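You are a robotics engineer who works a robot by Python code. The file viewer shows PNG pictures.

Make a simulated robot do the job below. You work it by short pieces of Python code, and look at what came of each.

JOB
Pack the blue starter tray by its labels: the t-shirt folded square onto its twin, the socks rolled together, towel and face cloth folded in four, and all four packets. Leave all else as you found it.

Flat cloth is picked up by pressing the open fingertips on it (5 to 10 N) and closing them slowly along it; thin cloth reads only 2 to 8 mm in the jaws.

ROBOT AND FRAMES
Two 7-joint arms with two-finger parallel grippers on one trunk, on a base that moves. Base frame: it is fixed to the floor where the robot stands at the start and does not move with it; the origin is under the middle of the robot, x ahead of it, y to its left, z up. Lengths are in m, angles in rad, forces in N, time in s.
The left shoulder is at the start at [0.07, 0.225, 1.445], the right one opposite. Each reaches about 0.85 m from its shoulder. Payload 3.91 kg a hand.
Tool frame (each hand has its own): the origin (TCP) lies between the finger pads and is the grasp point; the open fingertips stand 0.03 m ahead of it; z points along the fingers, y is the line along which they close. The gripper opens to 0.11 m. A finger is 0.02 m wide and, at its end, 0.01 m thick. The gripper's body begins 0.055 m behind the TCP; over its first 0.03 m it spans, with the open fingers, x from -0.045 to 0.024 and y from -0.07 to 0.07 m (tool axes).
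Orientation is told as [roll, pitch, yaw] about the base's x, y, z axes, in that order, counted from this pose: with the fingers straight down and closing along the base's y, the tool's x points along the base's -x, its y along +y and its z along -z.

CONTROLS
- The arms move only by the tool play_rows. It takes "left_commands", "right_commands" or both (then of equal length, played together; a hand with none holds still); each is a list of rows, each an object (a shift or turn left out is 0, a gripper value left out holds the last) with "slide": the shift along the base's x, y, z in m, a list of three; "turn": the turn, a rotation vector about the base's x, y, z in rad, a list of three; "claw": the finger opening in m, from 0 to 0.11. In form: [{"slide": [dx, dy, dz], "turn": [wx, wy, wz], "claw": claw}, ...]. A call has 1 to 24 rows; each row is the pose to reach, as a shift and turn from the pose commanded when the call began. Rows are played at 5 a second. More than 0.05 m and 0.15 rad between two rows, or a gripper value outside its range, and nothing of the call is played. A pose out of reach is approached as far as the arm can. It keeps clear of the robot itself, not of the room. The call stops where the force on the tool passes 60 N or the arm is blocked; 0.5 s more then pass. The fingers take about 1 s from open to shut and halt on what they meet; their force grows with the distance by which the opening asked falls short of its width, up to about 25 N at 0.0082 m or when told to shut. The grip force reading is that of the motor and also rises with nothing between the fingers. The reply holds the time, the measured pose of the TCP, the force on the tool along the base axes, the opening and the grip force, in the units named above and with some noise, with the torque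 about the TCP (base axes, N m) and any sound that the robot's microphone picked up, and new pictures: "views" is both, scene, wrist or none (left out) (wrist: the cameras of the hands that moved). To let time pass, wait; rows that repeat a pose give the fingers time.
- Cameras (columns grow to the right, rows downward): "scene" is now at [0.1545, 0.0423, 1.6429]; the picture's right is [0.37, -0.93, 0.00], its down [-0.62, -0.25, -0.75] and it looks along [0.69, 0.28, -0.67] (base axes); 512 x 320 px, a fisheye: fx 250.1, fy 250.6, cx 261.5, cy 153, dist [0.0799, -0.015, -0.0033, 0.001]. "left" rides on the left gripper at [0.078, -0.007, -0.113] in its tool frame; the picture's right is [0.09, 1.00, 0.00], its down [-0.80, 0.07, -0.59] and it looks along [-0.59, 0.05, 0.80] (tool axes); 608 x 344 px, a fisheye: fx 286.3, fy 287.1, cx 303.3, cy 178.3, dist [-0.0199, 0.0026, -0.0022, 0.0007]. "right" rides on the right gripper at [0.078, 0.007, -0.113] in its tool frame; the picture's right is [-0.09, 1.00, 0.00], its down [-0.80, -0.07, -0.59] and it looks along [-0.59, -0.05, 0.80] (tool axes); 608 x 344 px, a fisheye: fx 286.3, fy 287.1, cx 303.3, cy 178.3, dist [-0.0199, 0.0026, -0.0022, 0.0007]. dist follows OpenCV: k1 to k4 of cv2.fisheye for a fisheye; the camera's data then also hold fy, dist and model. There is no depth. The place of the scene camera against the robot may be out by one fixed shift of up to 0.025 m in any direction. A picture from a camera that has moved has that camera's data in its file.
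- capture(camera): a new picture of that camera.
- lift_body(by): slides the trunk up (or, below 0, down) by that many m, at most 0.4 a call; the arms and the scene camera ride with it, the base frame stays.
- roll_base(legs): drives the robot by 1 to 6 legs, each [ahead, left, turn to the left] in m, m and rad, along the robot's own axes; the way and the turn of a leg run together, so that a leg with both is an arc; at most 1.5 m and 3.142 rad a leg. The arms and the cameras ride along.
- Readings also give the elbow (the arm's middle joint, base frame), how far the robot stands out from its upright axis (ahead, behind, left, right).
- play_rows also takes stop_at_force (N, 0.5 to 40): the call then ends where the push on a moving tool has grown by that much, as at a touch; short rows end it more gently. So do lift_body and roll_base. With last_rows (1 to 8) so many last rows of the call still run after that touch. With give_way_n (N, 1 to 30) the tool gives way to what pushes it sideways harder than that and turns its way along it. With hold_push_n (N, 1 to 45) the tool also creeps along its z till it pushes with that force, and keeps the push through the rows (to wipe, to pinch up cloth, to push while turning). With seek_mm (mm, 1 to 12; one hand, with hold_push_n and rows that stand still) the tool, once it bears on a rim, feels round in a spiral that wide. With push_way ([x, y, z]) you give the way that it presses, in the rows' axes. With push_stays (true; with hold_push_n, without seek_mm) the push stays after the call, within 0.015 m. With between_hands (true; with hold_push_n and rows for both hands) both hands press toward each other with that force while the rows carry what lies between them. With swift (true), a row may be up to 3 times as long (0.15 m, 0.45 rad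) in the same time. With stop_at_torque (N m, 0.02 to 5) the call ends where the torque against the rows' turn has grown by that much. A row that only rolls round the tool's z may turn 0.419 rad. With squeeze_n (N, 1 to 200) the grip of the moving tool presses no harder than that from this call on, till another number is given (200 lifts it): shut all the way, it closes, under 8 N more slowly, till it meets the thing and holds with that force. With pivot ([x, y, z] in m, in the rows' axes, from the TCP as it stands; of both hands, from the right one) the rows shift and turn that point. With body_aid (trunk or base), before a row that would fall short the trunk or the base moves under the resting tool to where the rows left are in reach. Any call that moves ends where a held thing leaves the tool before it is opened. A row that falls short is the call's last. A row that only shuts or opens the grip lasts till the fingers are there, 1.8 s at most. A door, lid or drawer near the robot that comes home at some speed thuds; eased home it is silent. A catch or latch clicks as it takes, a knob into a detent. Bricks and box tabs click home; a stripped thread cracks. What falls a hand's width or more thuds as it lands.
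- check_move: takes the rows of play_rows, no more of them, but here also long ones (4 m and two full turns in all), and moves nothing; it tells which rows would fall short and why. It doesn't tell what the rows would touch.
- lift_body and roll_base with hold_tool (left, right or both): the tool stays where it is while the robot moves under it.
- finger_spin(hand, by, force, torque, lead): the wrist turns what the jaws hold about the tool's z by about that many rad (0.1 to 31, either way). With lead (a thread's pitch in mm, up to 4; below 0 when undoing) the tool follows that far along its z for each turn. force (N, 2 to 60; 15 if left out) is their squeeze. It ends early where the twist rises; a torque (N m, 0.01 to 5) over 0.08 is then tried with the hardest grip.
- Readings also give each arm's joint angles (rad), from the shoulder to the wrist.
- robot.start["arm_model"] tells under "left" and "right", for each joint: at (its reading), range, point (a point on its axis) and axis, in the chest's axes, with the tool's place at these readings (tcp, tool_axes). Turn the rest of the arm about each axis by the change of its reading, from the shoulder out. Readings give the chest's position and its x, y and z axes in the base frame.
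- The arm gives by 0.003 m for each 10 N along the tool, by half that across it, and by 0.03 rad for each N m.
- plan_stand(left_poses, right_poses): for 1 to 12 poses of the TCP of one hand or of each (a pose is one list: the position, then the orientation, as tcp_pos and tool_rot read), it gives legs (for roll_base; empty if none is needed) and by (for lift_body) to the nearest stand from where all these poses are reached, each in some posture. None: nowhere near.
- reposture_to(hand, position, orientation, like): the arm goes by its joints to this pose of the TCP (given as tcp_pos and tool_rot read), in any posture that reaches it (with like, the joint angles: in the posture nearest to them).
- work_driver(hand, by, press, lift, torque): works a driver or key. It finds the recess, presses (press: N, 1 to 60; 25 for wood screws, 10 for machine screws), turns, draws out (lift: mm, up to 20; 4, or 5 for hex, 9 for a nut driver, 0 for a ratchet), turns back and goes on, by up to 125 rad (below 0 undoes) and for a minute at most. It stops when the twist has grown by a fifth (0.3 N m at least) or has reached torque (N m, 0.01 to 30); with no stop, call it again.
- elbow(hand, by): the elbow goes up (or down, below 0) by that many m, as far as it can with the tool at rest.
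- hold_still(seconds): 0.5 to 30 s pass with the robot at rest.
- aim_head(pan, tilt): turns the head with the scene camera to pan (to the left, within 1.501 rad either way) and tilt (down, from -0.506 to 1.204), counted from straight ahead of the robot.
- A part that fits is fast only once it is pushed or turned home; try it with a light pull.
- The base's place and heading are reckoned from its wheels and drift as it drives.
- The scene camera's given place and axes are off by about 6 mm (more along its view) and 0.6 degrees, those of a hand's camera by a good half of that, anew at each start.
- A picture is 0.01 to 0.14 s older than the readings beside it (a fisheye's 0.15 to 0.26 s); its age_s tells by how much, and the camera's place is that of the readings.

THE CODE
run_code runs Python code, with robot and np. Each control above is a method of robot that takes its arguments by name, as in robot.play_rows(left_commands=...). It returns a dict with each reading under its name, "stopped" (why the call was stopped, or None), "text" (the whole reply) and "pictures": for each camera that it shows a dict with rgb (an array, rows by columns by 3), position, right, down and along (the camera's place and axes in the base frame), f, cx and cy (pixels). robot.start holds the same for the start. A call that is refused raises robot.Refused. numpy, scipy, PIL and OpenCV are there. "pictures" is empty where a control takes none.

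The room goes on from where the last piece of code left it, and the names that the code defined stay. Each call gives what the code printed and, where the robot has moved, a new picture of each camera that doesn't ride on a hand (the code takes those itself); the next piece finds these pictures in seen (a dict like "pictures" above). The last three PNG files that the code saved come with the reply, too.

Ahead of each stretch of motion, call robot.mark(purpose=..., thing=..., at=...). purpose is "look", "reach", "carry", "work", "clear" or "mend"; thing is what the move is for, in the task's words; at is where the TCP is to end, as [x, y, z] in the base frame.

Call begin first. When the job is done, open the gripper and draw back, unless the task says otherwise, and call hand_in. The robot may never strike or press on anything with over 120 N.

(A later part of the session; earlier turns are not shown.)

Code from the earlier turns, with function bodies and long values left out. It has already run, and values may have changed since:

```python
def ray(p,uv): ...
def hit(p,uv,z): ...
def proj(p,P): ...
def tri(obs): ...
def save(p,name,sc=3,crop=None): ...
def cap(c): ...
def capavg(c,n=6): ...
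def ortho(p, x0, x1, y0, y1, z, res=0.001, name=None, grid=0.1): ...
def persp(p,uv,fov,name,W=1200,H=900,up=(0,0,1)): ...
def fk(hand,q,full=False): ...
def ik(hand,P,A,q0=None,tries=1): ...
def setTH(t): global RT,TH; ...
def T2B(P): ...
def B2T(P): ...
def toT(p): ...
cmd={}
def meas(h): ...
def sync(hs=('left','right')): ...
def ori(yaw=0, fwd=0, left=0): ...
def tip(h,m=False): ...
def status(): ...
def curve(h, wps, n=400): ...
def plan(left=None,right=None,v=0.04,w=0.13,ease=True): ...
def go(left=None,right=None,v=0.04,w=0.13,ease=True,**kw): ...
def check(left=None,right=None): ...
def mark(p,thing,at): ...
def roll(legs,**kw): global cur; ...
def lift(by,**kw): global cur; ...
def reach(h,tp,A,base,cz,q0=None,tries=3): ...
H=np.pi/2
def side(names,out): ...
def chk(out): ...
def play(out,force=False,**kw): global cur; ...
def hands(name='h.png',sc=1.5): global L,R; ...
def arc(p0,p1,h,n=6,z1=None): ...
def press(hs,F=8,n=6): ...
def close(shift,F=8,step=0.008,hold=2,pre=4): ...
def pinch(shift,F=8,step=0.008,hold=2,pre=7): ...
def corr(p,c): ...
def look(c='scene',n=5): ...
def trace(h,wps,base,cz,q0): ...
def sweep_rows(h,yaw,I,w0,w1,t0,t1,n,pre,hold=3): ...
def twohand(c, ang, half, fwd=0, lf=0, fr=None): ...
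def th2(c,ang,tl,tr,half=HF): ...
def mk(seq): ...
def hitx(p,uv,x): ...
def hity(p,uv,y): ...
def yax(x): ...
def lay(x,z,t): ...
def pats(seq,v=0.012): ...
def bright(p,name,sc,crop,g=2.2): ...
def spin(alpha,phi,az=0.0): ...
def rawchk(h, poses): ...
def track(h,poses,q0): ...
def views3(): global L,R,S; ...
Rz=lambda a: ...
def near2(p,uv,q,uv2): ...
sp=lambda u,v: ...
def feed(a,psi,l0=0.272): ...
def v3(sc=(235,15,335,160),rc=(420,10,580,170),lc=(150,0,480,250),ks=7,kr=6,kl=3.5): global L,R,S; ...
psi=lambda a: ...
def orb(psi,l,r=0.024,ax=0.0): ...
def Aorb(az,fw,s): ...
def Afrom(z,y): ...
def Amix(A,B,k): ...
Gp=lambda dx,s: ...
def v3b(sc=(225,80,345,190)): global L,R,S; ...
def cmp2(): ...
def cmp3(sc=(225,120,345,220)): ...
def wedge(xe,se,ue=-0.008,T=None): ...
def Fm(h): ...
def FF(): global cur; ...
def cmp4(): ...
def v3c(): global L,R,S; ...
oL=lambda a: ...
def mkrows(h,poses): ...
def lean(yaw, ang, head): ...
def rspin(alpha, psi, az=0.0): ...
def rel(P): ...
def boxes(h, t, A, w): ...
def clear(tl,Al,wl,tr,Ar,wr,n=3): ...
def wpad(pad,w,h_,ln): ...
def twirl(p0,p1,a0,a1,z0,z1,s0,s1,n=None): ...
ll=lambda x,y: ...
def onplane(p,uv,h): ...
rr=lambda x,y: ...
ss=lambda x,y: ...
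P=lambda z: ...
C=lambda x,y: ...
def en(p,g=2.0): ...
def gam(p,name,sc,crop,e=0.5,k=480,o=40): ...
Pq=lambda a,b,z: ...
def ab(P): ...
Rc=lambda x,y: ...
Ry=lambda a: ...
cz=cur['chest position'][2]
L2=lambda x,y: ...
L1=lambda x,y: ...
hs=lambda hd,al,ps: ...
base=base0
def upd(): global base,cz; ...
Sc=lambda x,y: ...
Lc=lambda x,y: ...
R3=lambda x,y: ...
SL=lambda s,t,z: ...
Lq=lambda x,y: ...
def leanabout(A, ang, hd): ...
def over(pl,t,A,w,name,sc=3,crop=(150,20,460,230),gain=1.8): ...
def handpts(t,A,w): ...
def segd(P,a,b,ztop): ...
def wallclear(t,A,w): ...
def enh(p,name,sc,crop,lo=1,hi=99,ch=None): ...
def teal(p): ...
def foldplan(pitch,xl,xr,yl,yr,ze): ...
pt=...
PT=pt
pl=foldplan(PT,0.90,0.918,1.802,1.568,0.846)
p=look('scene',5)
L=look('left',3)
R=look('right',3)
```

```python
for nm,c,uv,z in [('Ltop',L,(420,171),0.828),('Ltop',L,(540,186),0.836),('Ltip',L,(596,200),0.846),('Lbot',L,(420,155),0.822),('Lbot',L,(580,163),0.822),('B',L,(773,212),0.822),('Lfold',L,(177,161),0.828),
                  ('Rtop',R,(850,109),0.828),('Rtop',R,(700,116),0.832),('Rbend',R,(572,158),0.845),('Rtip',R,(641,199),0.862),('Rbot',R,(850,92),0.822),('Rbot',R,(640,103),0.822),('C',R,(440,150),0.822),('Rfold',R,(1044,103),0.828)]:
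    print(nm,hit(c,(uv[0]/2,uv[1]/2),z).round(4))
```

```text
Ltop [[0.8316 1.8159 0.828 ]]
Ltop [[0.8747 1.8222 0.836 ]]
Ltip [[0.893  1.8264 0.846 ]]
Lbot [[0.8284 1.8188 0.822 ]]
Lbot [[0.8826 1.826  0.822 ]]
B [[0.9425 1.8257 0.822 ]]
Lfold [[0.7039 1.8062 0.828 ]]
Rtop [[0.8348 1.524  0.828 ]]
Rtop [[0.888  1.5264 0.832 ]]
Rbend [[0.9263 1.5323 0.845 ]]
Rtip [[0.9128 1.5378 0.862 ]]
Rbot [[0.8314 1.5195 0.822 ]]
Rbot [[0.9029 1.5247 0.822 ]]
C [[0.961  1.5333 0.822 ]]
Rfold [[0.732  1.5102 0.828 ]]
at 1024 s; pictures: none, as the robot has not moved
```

```python
AL=ori(3*H+0.07,-0.2,-0.06); AR=ori(H+0.07,-0.2,0.05)
tl=np.array([0.910,1.804,0.836]); tr=np.array([0.926,1.567,0.837])
go(left=[(tl,AL,None)],right=[(tr,AR,None)],v=0.01)
mark('clear','towel',tl+[0.04,0,0.06])
AL2=ori(3*H+0.07,-0.05,-0.06); AR2=ori(H+0.07,-0.05,0.05)
pl=plan(left=[(tl+[0.008,0,0.001],AL,0.022),(tl+[0.018,0,0.003],AL2,0.042)],right=[(tr+[0.008,0,0.001],AR,0.022),(tr+[0.018,0,0.003],AR2,0.042)],v=0.005)
print(chk(pl),len(pl['left']))
play(pl); status()
L=look('left',3); R=look('right',3)
bright(L,'b.png',4,(170,20,450,230),1.5); bright(R,'c.png',4,(170,20,450,230),1.5)
```

```text
every row is in reach 4
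left tip [0.9261 1.8047 0.8395] z [-0.05 -0.06 -1.  ] y [ 1.    0.07 -0.05] w 0.0417 gf 0.0 F [-1.2  2.1  2.2] elb [0.73 1.96 1.28] q [ 1.37  0.44 -2.    1.13 -1.02  0.12  0.83]
right tip [0.9418 1.5661 0.841 ] z [-0.05  0.05 -1.  ] y [-1.   -0.07  0.04] w 0.0425 gf 0.0 F [-1.1 -1.   0.6] elb [0.74 1.41 1.28] q [ 1.38  0.04 -2.1   0.82 -1.02  0.27  0.8 ]
base [0.378 1.638] -0.022 chest z 1.3442 t 1027.7 stopped None
EXTRA ["left joints allow a turn about the tool's z of: [4.189, -2.443]", "right joints allow a turn about the tool's z of: [4.363, -4.189]"]
at 1028 s; pictures: scene, b.png, c.png
```

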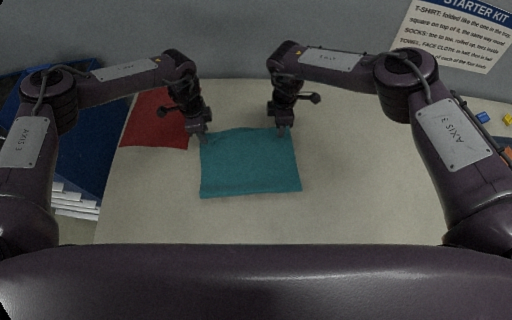

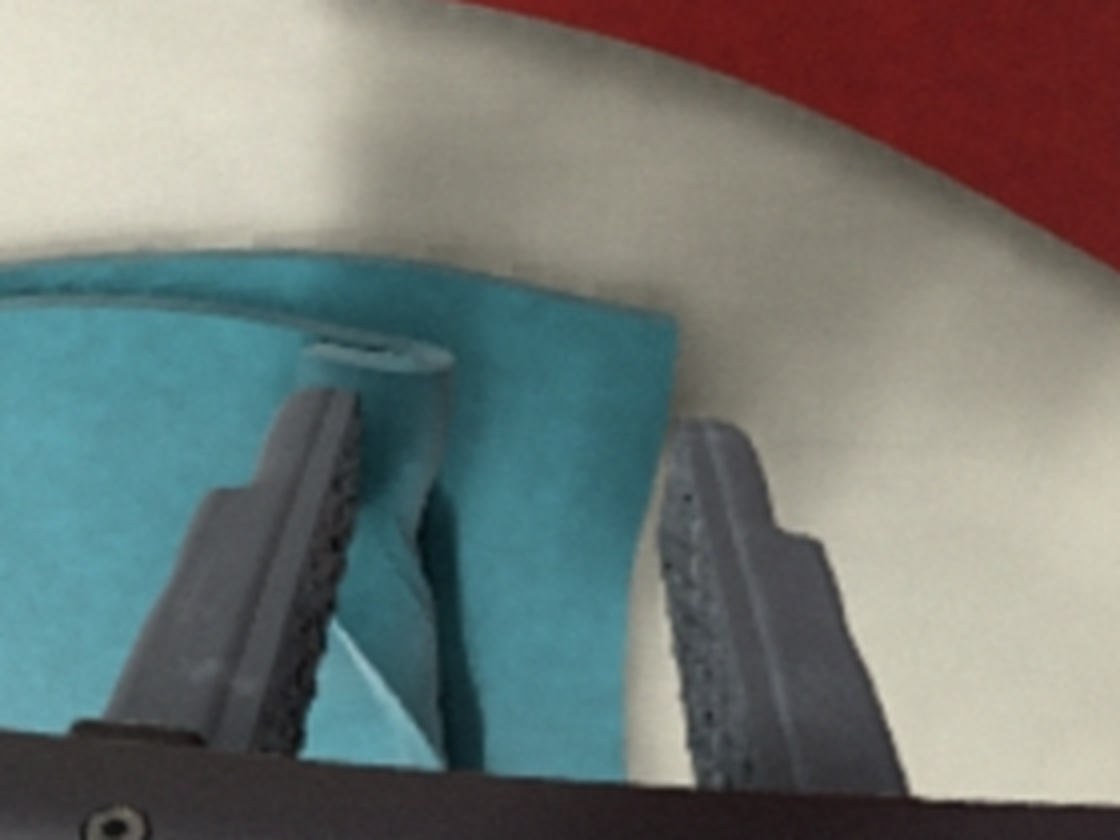

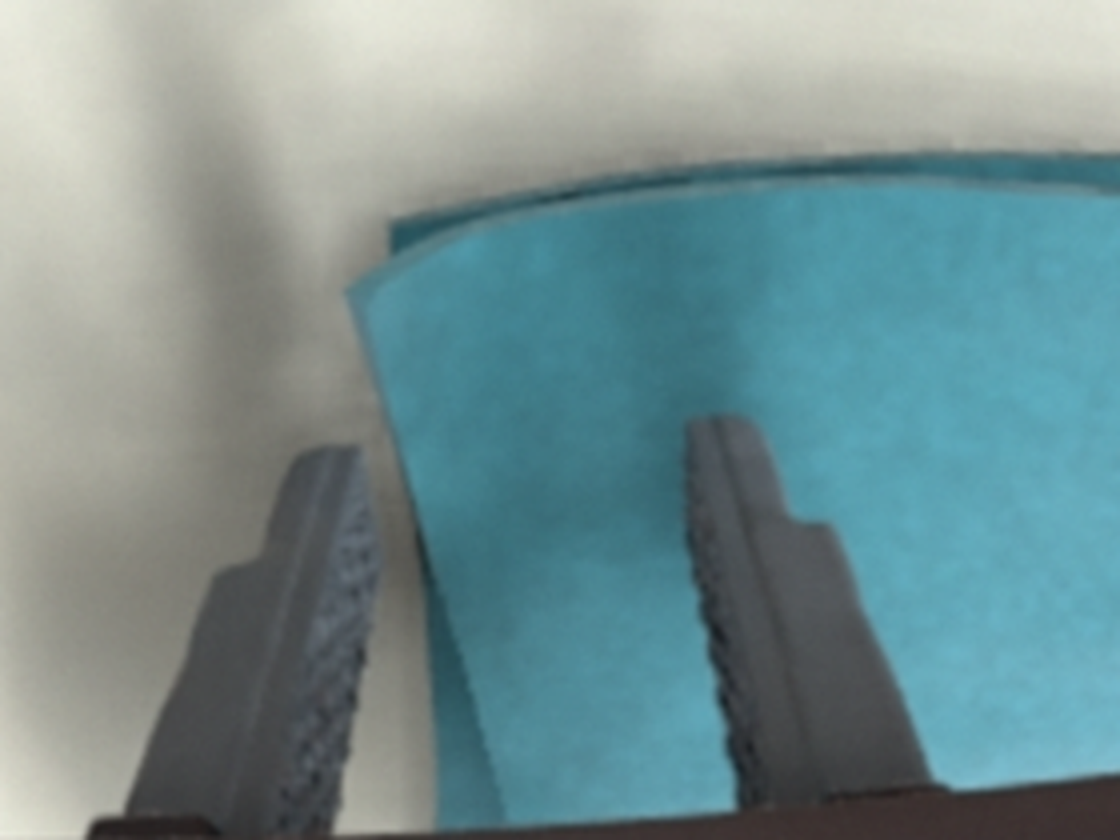

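```python
t1=cmd['left'][0]+0.03*cmd['left'][1][:,2]; t2=cmd['right'][0]+0.03*cmd['right'][1][:,2]
go(left=[(t1+[0.006,0,0.015],AL2,None),(t1+[0.0,0,0.05],AL2,None)],right=[(t2+[0,0,0.02],AR2,None),(t2+[-0.01,-0.01,0.06],AR2,None)],v=0.015)
status()
p=look('scene',5); L=look('left',3); R=look('right',3)
ortho(p,0.6,1.1,1.42,1.95,0.826,0.0006,'a.png',0.02)
bright(L,'b.png',3,(60,0,480,230),1.5); bright(R,'c.png',3,(130,0,550,230),1.5)
```

```text
left tip [0.9261 1.8043 0.8894] z [-0.05 -0.06 -1.  ] y [ 1.    0.07 -0.05] w 0.0417 gf 0.1 F [-0.8  0.3  0.9] elb [0.73 1.98 1.31] q [ 1.46  0.51 -1.95  1.25 -1.12  0.11  0.87]
right tip [0.9321 1.5569 0.901 ] z [-0.05  0.05 -1.  ] y [-1.   -0.07  0.04] w 0.0425 gf 0.0 F [-2.2 -1.4 -0.6] elb [0.74 1.37 1.32] q [ 1.5   0.18 -2.02  1.08 -1.11  0.22  0.86]
base [0.378 1.638] -0.022 chest z 1.3442 t 1029.6 stopped None
EXTRA ["left joints allow a turn about the tool's z of: [4.189, -2.269]", "right joints allow a turn about the tool's z of: [2.443, -4.189]"]
at 1030 s; pictures: scene, a.png, b.png, c.png
```

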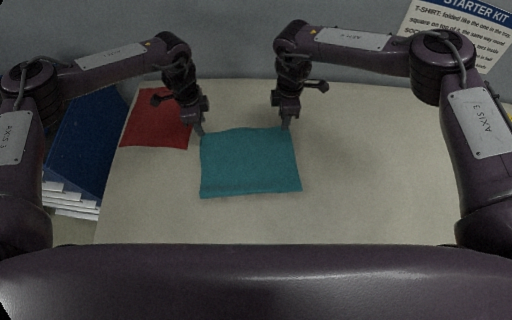

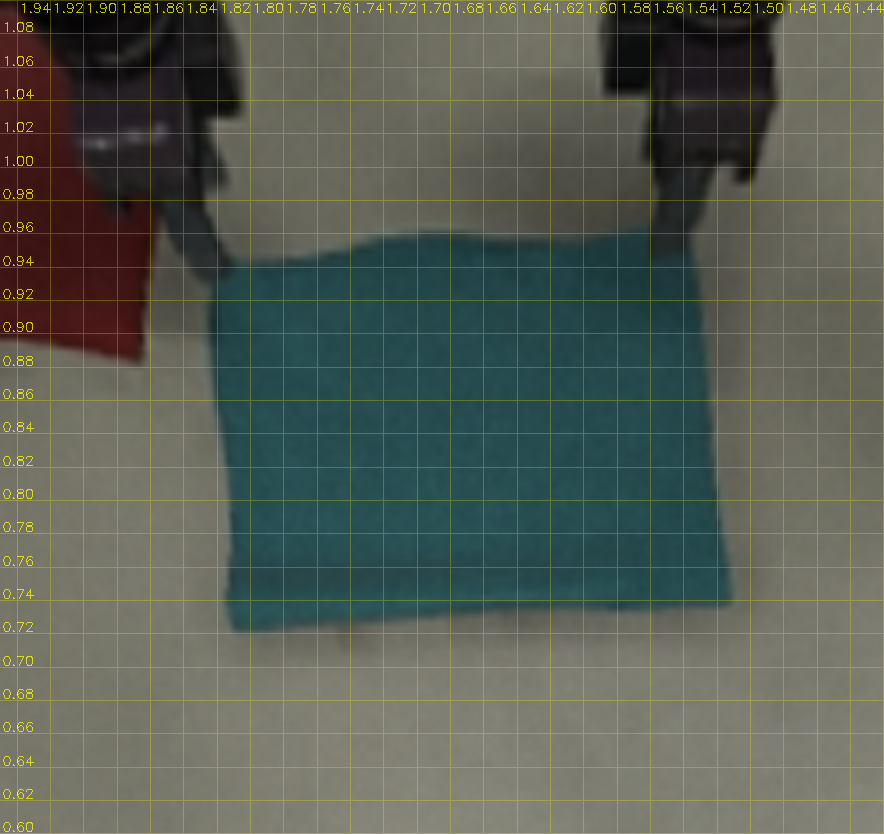

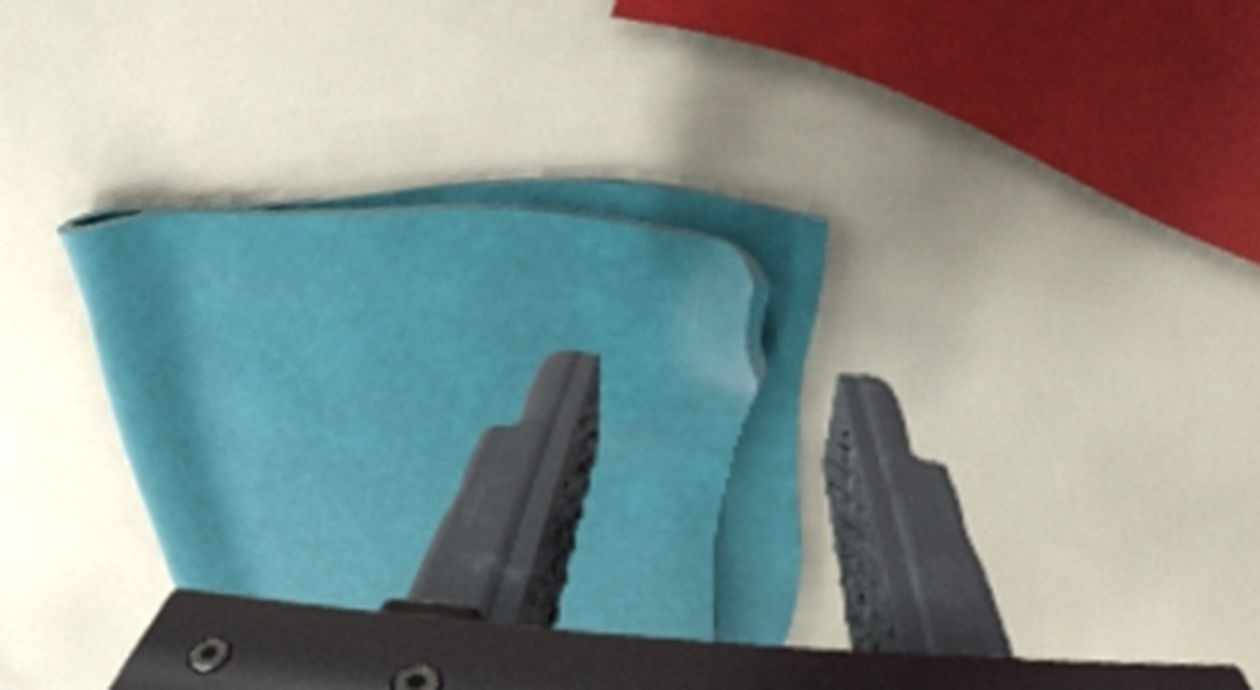

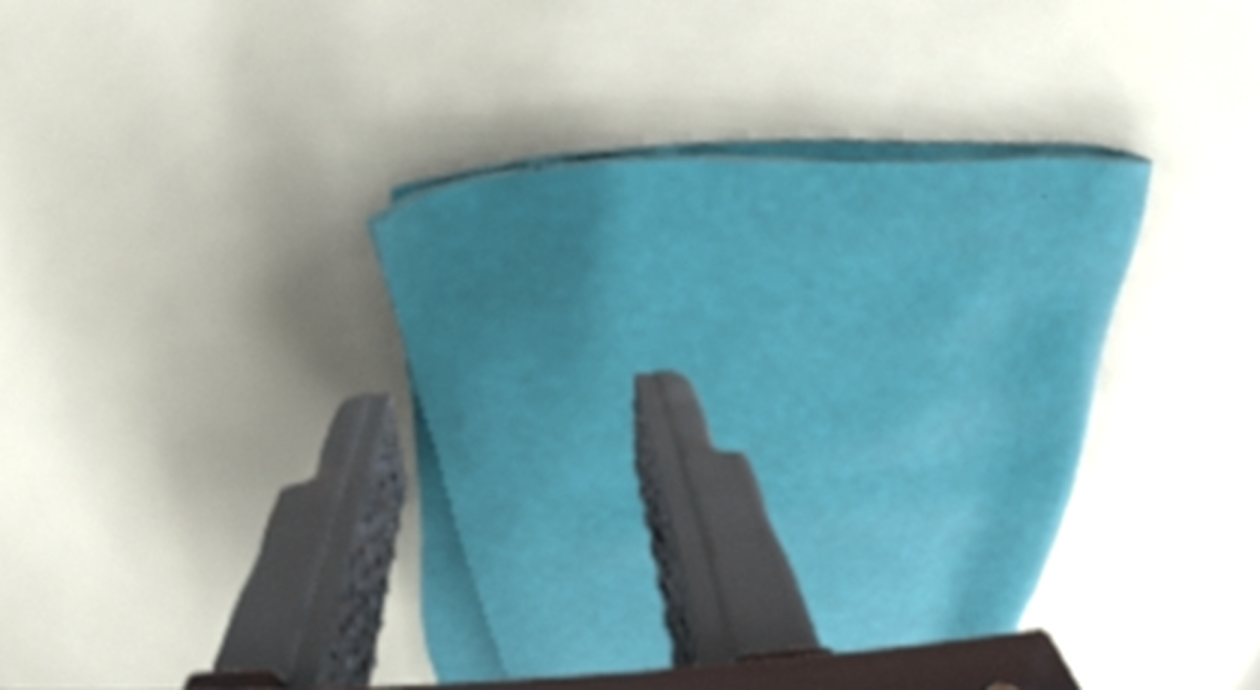

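```python
def orth2(p,x0,x1,y0,y1,z,res,name,grid,g=1.6):
    q=dict(p); q['rgb']=np.clip(p['rgb'].astype(float)*g,0,255).astype(np.uint8)
    ortho(q,x0,x1,y0,y1,z,res,name,grid)
orth2(L,0.68,1.0,1.62,1.88,0.825,0.0004,'a.png',0.02); orth2(R,0.68,1.0,1.48,1.74,0.825,0.0004,'b.png',0.02)
enh(L,'c.png',10,(240,40,360,160))
```

```text
at 1030 s; pictures: a.png, b.png, c.png
```

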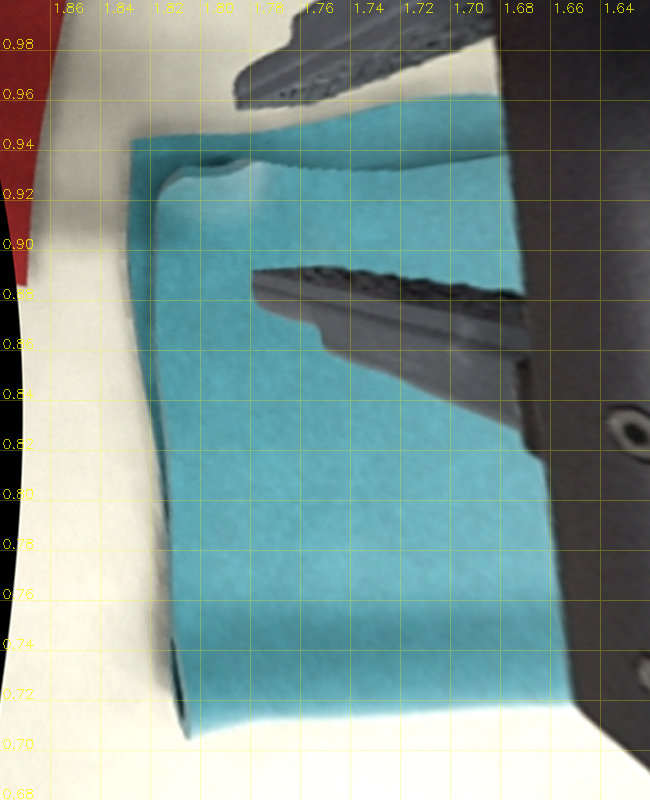

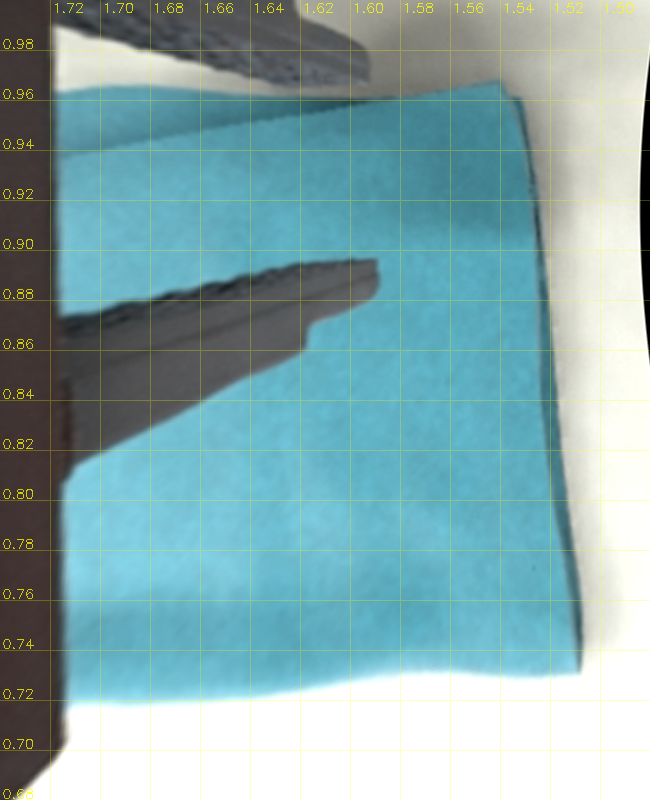

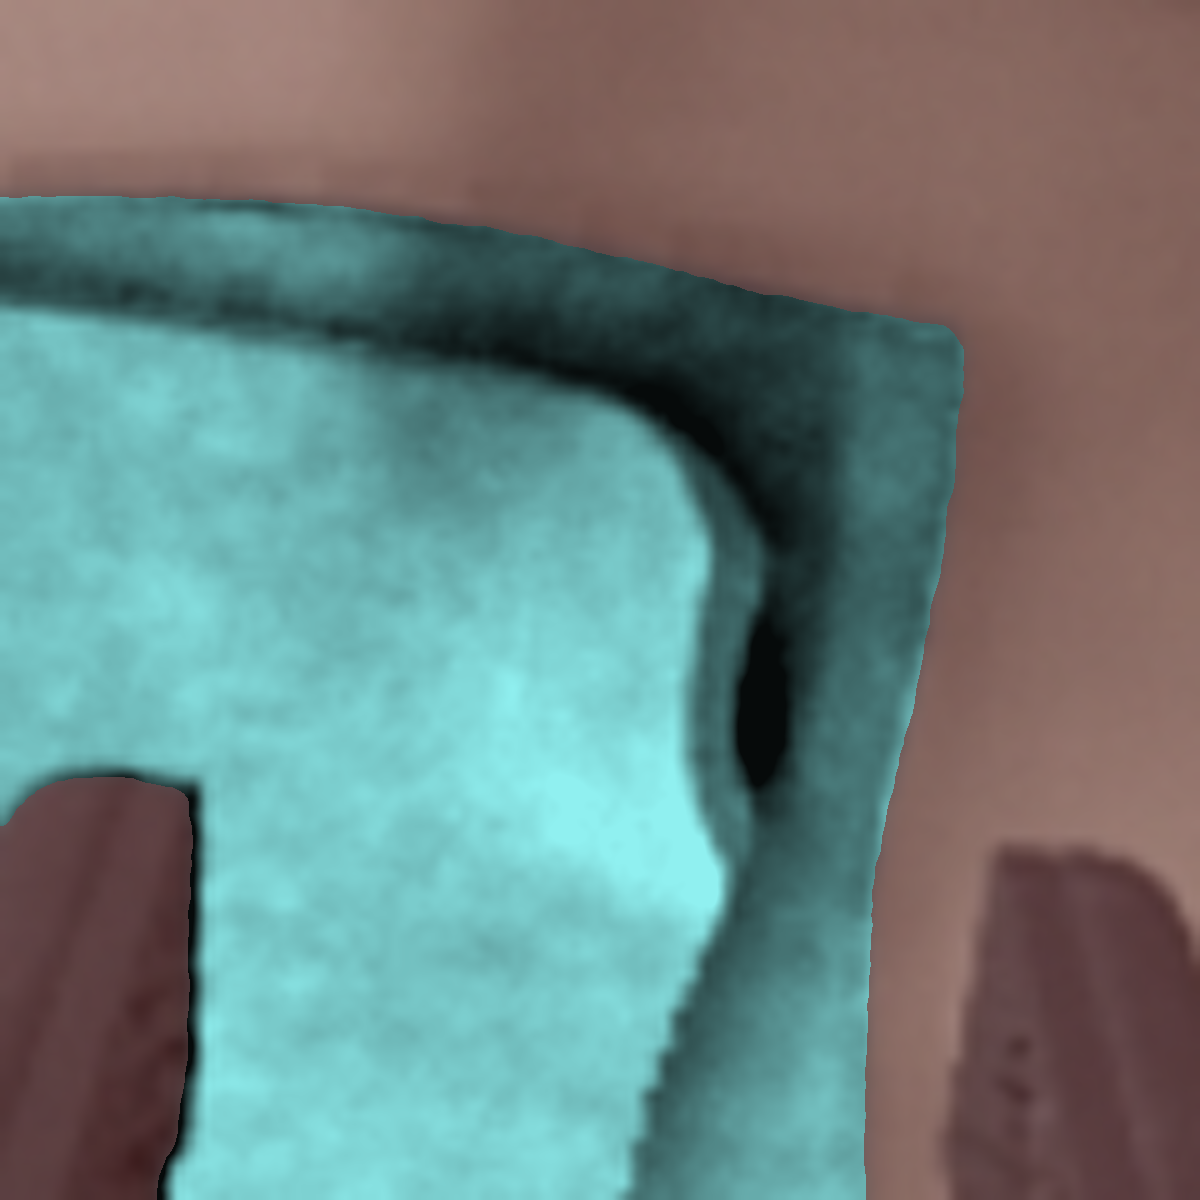

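```python
import inspect
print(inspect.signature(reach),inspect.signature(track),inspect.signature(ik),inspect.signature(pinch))
print(base,cz)
print(reach('left',np.array([0.935,1.54,0.825]),ori(np.pi+0.08,0.4,0),base,cz,None,5))
```

```text
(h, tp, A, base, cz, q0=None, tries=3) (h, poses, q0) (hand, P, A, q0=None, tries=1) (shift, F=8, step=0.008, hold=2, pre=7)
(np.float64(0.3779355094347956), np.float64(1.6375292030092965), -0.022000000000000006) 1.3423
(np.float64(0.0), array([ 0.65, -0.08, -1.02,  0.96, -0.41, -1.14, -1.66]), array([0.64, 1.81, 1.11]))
at 1030 s; pictures: none, as the robot has not moved
```

```python
def seq2(fl,fr,yr_,tl0=0.08,tl1=-0.1):
    Lw=[];Rw=[]
    pts=[(1.55,0.90,tl0),(1.545,0.826,tl0),(1.59,0.92,0.05),(1.67,0.965,0),(1.75,0.92,-0.05),(1.795,0.84,tl1)]
    for y,z,lt in pts:
        Lw.append((np.array([0.935-0.085*(y-1.545),y,z]),ori(np.pi+0.08,fl,lt),None))
        Rw.append((np.array([0.765-0.085*(y-1.545),y-0.015,z]),ori(yr_+0.08,fr,lt),None))
    return Lw,Rw
for fl,fr,yr_ in [(0.3,0.3,0),(0.4,0.4,0),(0.2,0.2,0),(0.3,0.45,np.pi),(0.4,0.55,np.pi)]:
    Lw,Rw=seq2(fl,fr,yr_)
    pl=plan(left=[(np.array([0.93,1.68,0.90]),ori(3.9,fl/2,0),None)]+Lw,right=[(np.array([0.80,1.53,0.92]),ori((H+yr_)/2,fr/2,0),None)]+Rw,v=0.09,w=0.5,ease=False)
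    print(fl,fr,yr_,len(pl['left']),clear(Lw[1][0],Lw[1][1],0.04,Rw[1][0],Rw[1][1],0.04,1),chk(pl)[:330])
```

```text
0.3 0.3 0 21 [(0.073, 'Lbody', 'Rbody')] right hand would fall short: row 15, 16, 17, 18, 19, 20, 21 (row 15: joint 5, 7 at its end (1 is at the shoulder); short by 0.041 m and 0.035 rad; the last pose is in reach with the trunk moved by -0.1 m; with body_aid the robot looks for a place from which the rows are in reach)
0.4 0.4 0 22 [(0.069, 'Lbody', 'Rbody')] right hand would fall short: row 15, 16, 17, 18, 19, 20, 21, 22 (row 15: joint 5, 7 at its end (1 is at the shoulder); short by 0.022 m and 0.017 rad; another posture of the arm reaches the last pose; with body_aid the robot looks for a place from which the rows are in reach)
0.2 0.2 0 21 [(0.077, 'Lbody', 'Rbody')] left hand would fall short: row 10 (row 10: the arm would meet the robot's body; short by 0.022 m and 0.0 rad; another posture of the arm reaches the last pose; with body_aid the robot looks for a place from which the rows are in reach)
right hand would fall short: row 15, 16, 17, 18, 19, 20, 21 (row 15: joint 5, 7 at its end (1
0.3 0.45 3.141592653589793 22 [(0.044, 'Lwrist', 'Rcam')] right hand would fall short: row 21, 22 (row 21: the arm would meet the robot's body; short by 0.034 m and 0.017 rad; another posture of the arm reaches the last pose; with body_aid the robot looks for a place from which the rows are in reach)
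0.4 0.55 3.141592653589793 22 [(0.038, 'Lwrist', 'Rcam')] right hand would fall short: row 20, 21, 22 (row 20: the arm would meet the robot's body; short by 0.022 m and 0.017 rad; another posture of the arm reaches the last pose; with body_aid the robot looks for a place from which the rows are in reach)
at 1030 s; pictures: scene
```

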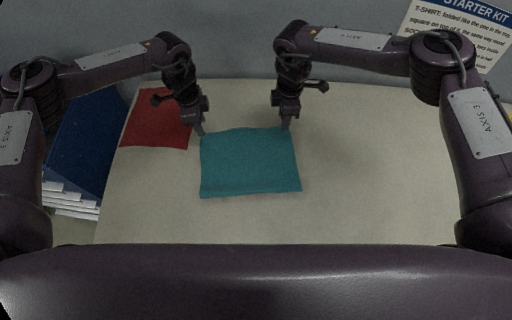

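```python
def seq2(fl,fr,yr_,dy):
    Lw=[];Rw=[]
    pts=[(1.55,0.90,0.08,0),(1.545,0.826,0.08,0),(1.575,0.91,0.05,0),(1.62,0.955,0,0),(1.76,0.91,-0.1,dy),(1.795,0.84,-0.2,dy),(1.82,0.826,-0.08,dy)]
    for y,z,lt,d in pts:
        Lw.append((np.array([0.935-0.085*(y-1.545),y-d,z]),ori(np.pi+0.08,fl,lt),None))
        Rw.append((np.array([0.765-0.085*(y-1.545),y-0.015-d,z]),ori(yr_+0.08,fr,lt),None))
    return Lw,Rw
for fl,fr,yr_,dy in [(0.3,0.35,np.pi,0.09),(0.25,0.3,np.pi,0.09),(0.25,0.3,np.pi,0.11)]:
    Lw,Rw=seq2(fl,fr,yr_,dy)
    pl=plan(left=[(np.array([0.93,1.68,0.90]),ori(3.9,fl/2,0),None)]+Lw,right=[(np.array([0.80,1.53,0.92]),ori((H+yr_)/2,fr/2,0),None)]+Rw,v=0.1,w=0.5,ease=False)
    print(fl,fr,yr_,len(pl['left']),clear(Lw[1][0],Lw[1][1],0.04,Rw[1][0],Rw[1][1],0.04,1),chk(pl)[:330])
```

```text
0.3 0.35 3.141592653589793 21 [(0.03, 'Lwrist', 'Rcam')] every row is in reach
0.25 0.3 3.141592653589793 21 [(0.032, 'Lwrist', 'Rcam')] every row is in reach
0.25 0.3 3.141592653589793 21 [(0.032, 'Lwrist', 'Rcam')] every row is in reach
at 1030 s; pictures: scene
```

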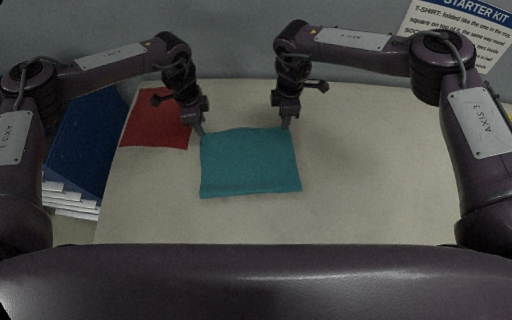

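```python
ALs=ori(3*H+0.07,0.06,-0.03)
t=np.array([0.926,1.803,0.829])
mark('work','towel',t+[0.035,0.008,0])
ARf=ori(np.pi+0.08,0.33,0.08)
pl=plan(left=[(t+[0,0,0.015],ALs,None),(t,ALs,None)],right=[(np.array([0.86,1.54,0.91]),ori(2.2,0.12,0.08),0.04),(np.array([0.82,1.535,0.905]),ori(2.6,0.2,0.08),0.04)],v=0.03,w=0.14)
print(chk(pl)); play(pl)
status()
pl=plan(left=[(t+[0.018,0.004,-0.001],ALs,None),(t+[0.034,0.008,0.0],ALs,None),(t+[0.04,0.0,0.03],ALs,None),(np.array([0.935,1.77,0.895]),ori(4.4,0.1,-0.03),None)],
        right=[(np.array([0.80,1.533,0.90]),ori(2.85,0.25,0.08),0.04),(np.array([0.785,1.53,0.895]),ori(3.05,0.3,0.08),0.04),(np.array([0.775,1.53,0.89]),ARf,0.04),(np.array([0.765,1.528,0.885]),ARf,0.04)],v=0.018,w=0.12)
print(chk(pl)); play(pl); status()
L=look('left',3); R=look('right',3)
orth2(L,0.78,1.0,1.66,1.88,0.825,0.0003,'a.png',0.02); bright(L,'b.png',2,None,1.5); bright(R,'c.png',2,None,1.5)
```

```text
every row is in reach
left tip [0.9236 1.8027 0.8297] z [ 0.06 -0.03 -1.  ] y [1.   0.07 0.05] w 0.0417 gf 0.2 F [-0.7 -0.4  1.2] elb [0.73 1.98 1.28] q [ 1.37  0.49 -2.02  1.25 -0.94 -0.03  0.89]
right tip [0.8168 1.5344 0.906 ] z [ 0.2   0.08 -0.98] y [-0.49 -0.85 -0.17] w 0.0394 gf 0.1 F [-0.4 -1.3  1.1] elb [0.71 1.28 1.36] q [ 1.66  0.49 -2.21  1.91 -0.85 -0.28  0.27]
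base [0.378 1.638] -0.022 chest z 1.3425 t 1031.9 stopped None
EXTRA ["left joints allow a turn about the tool's z of: [4.189, -2.443]", "right joints allow a turn about the tool's z of: [2.967, -3.491]"]
every row is in reach
left tip [0.9322 1.7701 0.8958] z [ 0.1  -0.03 -0.99] y [ 0.95 -0.3   0.11] w 0.0417 gf 0.1 F [-0.3  0.3  0.5] elb [0.73 1.97 1.32] q [ 1.53  0.48 -2.04  1.4  -1.   -0.03  0.66]
right tip [0.7635 1.5277 0.8854] z [ 0.32  0.08 -0.94] y [ 0.09 -0.99 -0.06] w 0.0394 gf 0.0 F [-2.2 -1.1  0.2] elb [0.7  1.25 1.31] q [ 1.49  0.6  -2.17  2.08 -0.84 -0.66 -0.36]
base [0.378 1.638] -0.022 chest z 1.3417 t 1035.0 stopped None
EXTRA ["left joints allow a turn about the tool's z of: [3.84, -2.618]", "right joints allow a turn about the tool's z of: [6.283, -2.793]"]
at 1035 s; pictures: scene, a.png, b.png, c.png
```

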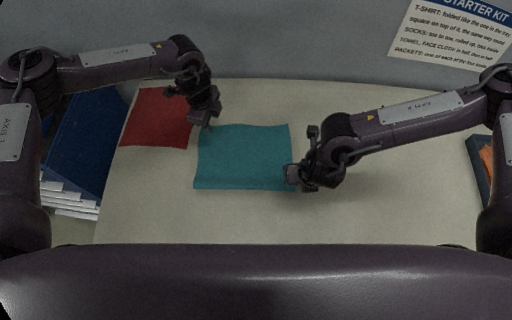

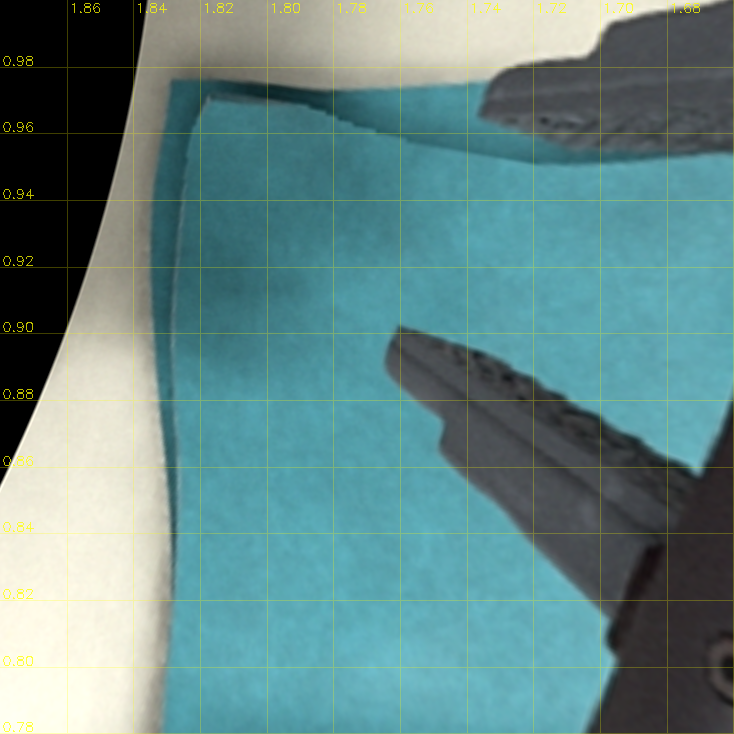

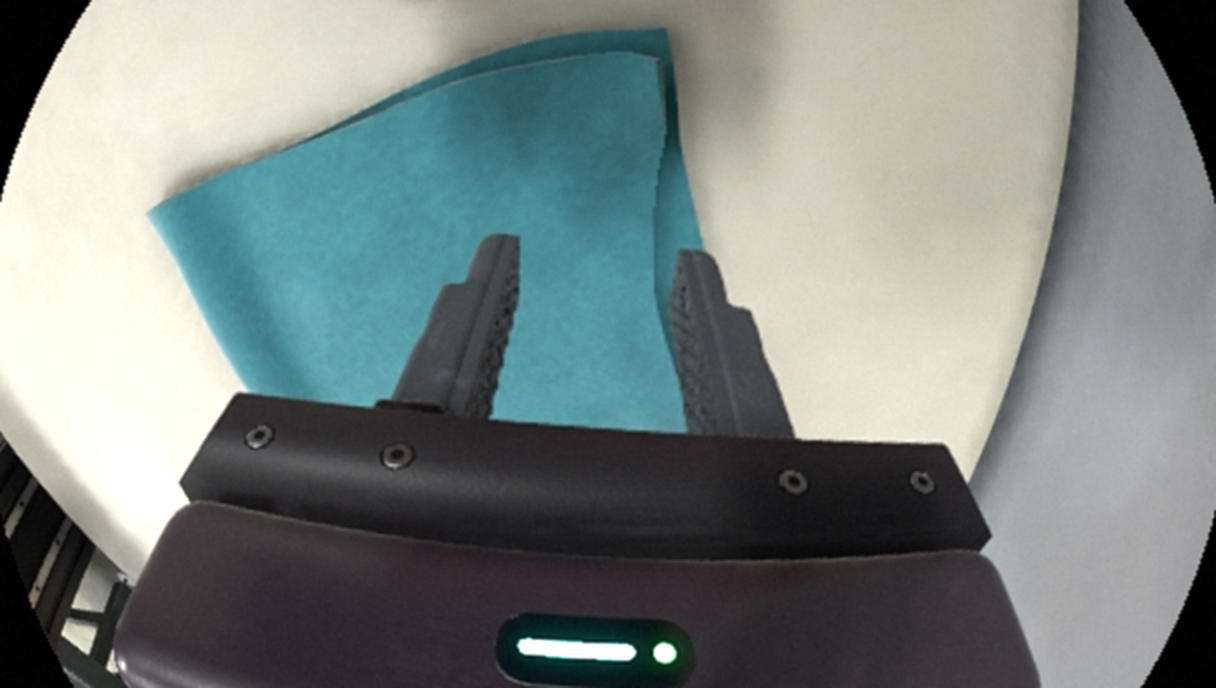

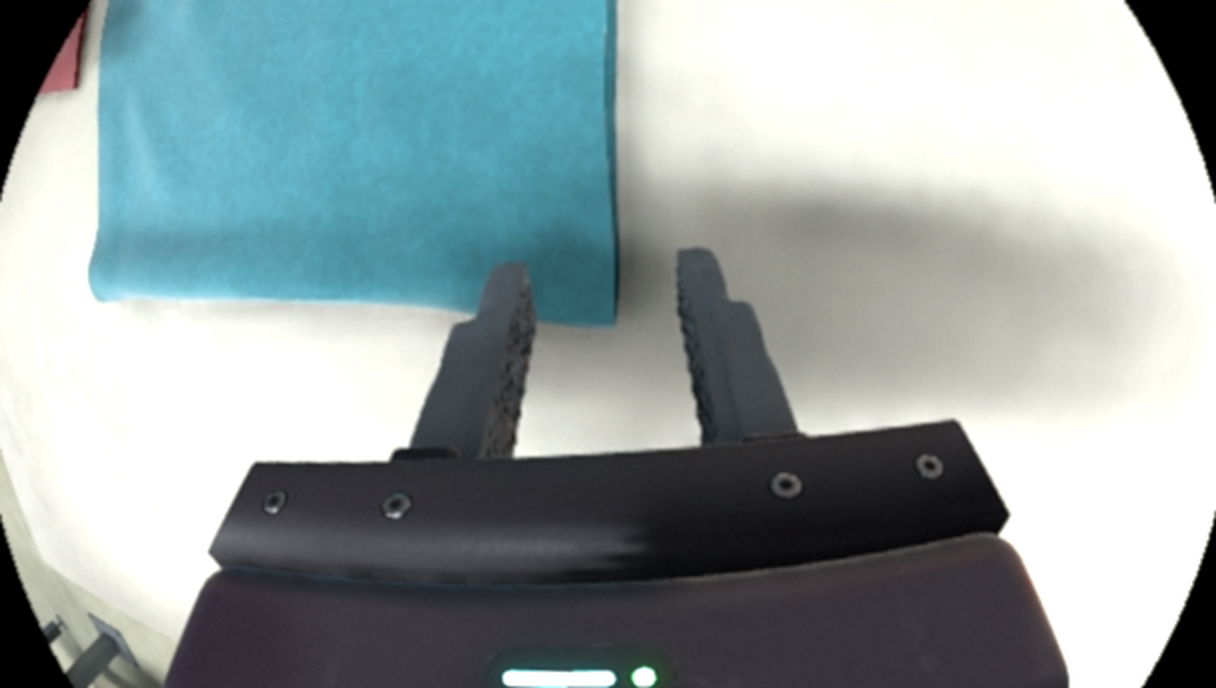

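```python
p=look('scene',5)
orth2(p,0.68,1.04,1.46,1.92,0.825,0.0005,'a.png',0.02,1.4)
orth2(R,0.70,1.0,1.48,1.90,0.825,0.0005,'b.png',0.02,1.2)
```

```text
at 1035 s; pictures: a.png, b.png
```

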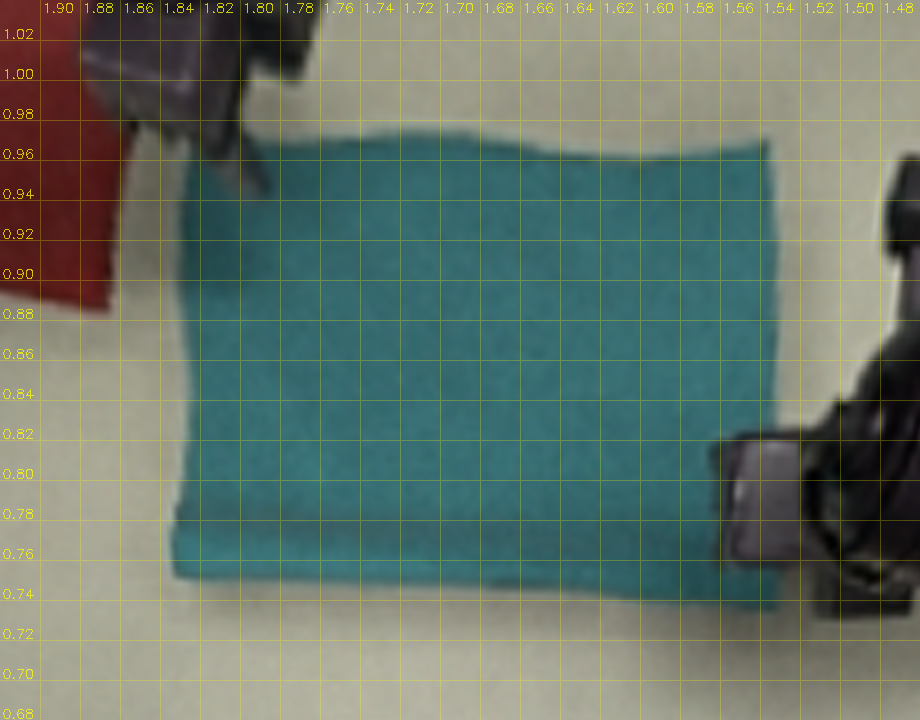

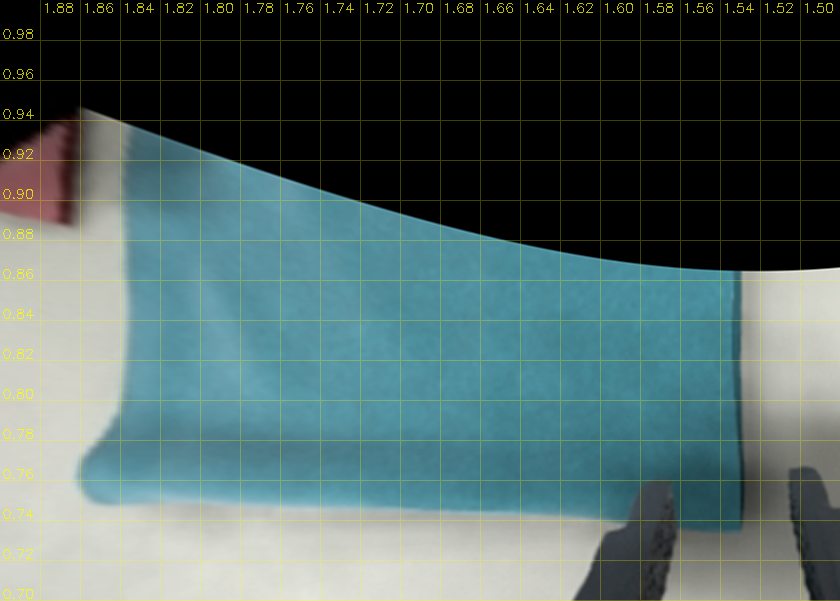

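```python
ALf=ori(np.pi,0.28,0.10); ARf=ori(np.pi,0.35,0.10)
TFl=np.array([0.944,1.549,0.830]); TFr=np.array([0.772,1.545,0.830])
print(clear(TFl,ALf,0.04,TFr,ARf,0.04,2))
pl=plan(left=[(np.array([0.94,1.66,0.895]),ori(3.75,0.2,0.02),0.04),(TFl+[0,0,0.04],ALf,0.04)],right=[(TFr+[0,-0.008,0.05],ARf,0.04),(TFr+[0,0,0.04],ARf,0.04)],v=0.035,w=0.14)
print(chk(pl), chk(plan(left=[(np.array([0.94,1.66,0.895]),ori(3.75,0.2,0.02),0.04),(TFl+[0,0,0.04],ALf,0.04),(TFl-[0,0,0.008],ALf,0.04)],right=[(TFr+[0,-0.008,0.05],ARf,0.04),(TFr+[0,0,0.04],ARf,0.04),(TFr-[0,0,0.008],ARf,0.04)],v=0.035,w=0.14)))
mark('reach','towel',TFl)
play(pl); status()
L=look('left',3); R=look('right',3)
over(L,TFl-[0,0,0.005],ALf,0.04,'a.png',4,(170,0,450,230)); over(R,TFr-[0,0,0.005],ARf,0.04,'b.png',4,(170,0,450,230))
```

```text
[(0.035, 'Lwrist', 'Rcam'), (0.062, 'Lbody', 'Rcam')]
every row is in reach every row is in reach
left tip [0.9423 1.549  0.8703] z [ 0.27  0.1  -0.96] y [ 0.02 -1.   -0.09] w 0.0417 gf 0.0 F [-3.5  0.8  1.9] elb [0.73 1.74 1.29] q [ 1.41 -0.32 -2.18  0.78 -1.06 -0.03 -0.31]
right tip [0.7702 1.5442 0.8703] z [ 0.34  0.1  -0.94] y [ 0.02 -0.99 -0.1 ] w 0.0394 gf 0.0 F [-2.  -1.3  0.5] elb [0.7  1.26 1.3 ] q [ 1.43  0.56 -2.16  2.02 -0.79 -0.69 -0.33]
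base [0.378 1.638] -0.022 chest z 1.3426 t 1038.4 stopped None
EXTRA ["left joints allow a turn about the tool's z of: [0.524, -5.236]", "right joints allow a turn about the tool's z of: [6.283, -2.967]"]
at 1038 s; pictures: scene, a.png, b.png
```

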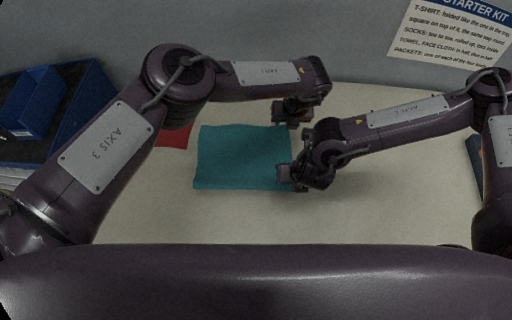

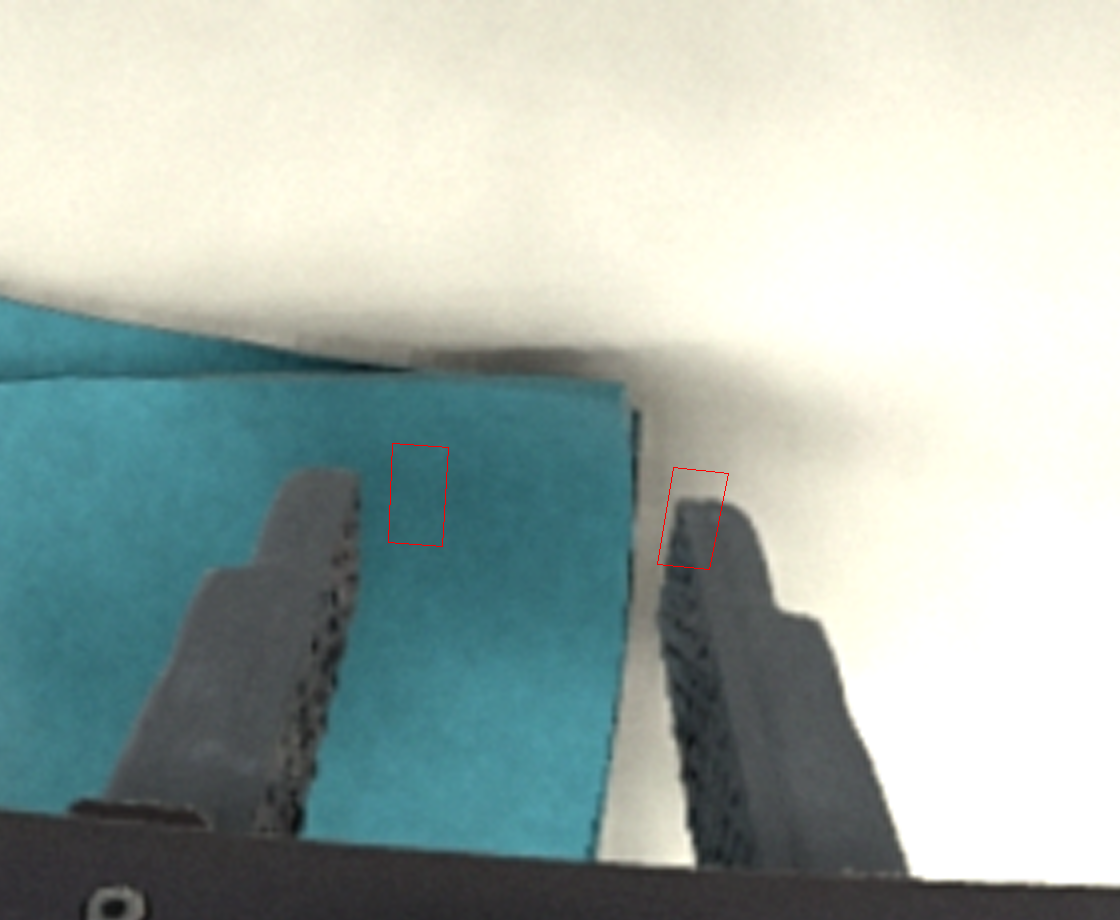

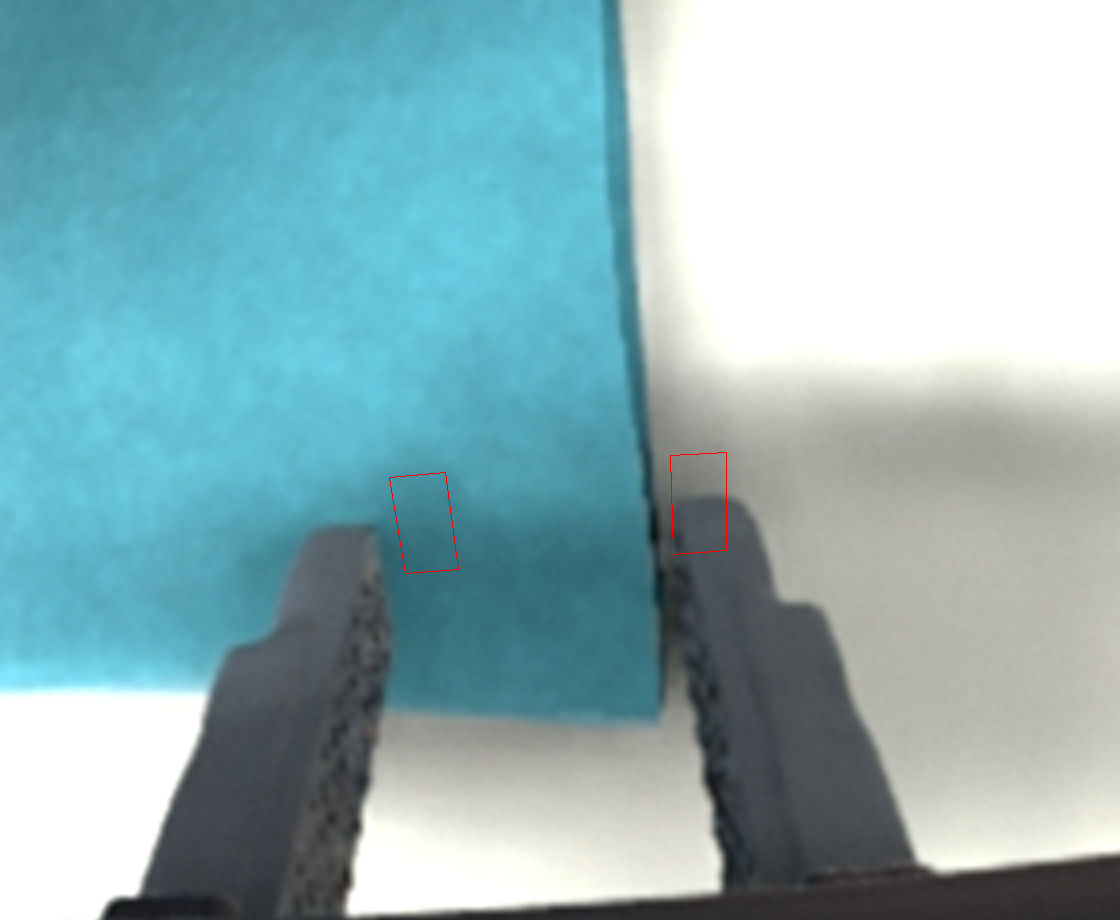

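```python
TFl=np.array([0.943,1.551,0.830]); TFr=np.array([0.772,1.545,0.830])
go(left=[(TFl,ALf,0.04)],right=[(TFr,ARf,0.04)],v=0.02)
mark('work','towel',TFl)
r=pinch({'left':np.array([0,0.014,0]),'right':np.array([0,0.014,0])},F=6,pre=5)
status()
L=look('left',3); R=look('right',3)
bright(L,'b.png',4,(170,0,450,230),1.6); bright(R,'c.png',4,(170,0,450,230),1.4)
```

```text
left tip [0.9408 1.5638 0.8284] z [ 0.27  0.09 -0.96] y [ 0.02 -1.   -0.09] w 0.009 gf 18.7 F [-2.4 -0.7  4.1] elb [0.69 1.8  1.16] q [ 0.86 -0.14 -1.1   0.74 -0.91 -1.05 -1.27]
right tip [0.7707 1.5587 0.828 ] z [ 0.35  0.1  -0.93] y [ 0.02 -0.99 -0.1 ] w 0.0109 gf 16.9 F [-1.2 -3.   5.9] elb [0.7  1.28 1.27] q [ 1.33  0.48 -2.18  1.88 -0.67 -0.72 -0.4 ]
base [0.378 1.638] -0.022 chest z 1.3428 t 1045.0 stopped None
EXTRA ["left joints allow a turn about the tool's z of: [2.618, -2.269]", "right joints allow a turn about the tool's z of: [6.283, -2.967]"]
at 1045 s; pictures: scene, b.png, c.png
```

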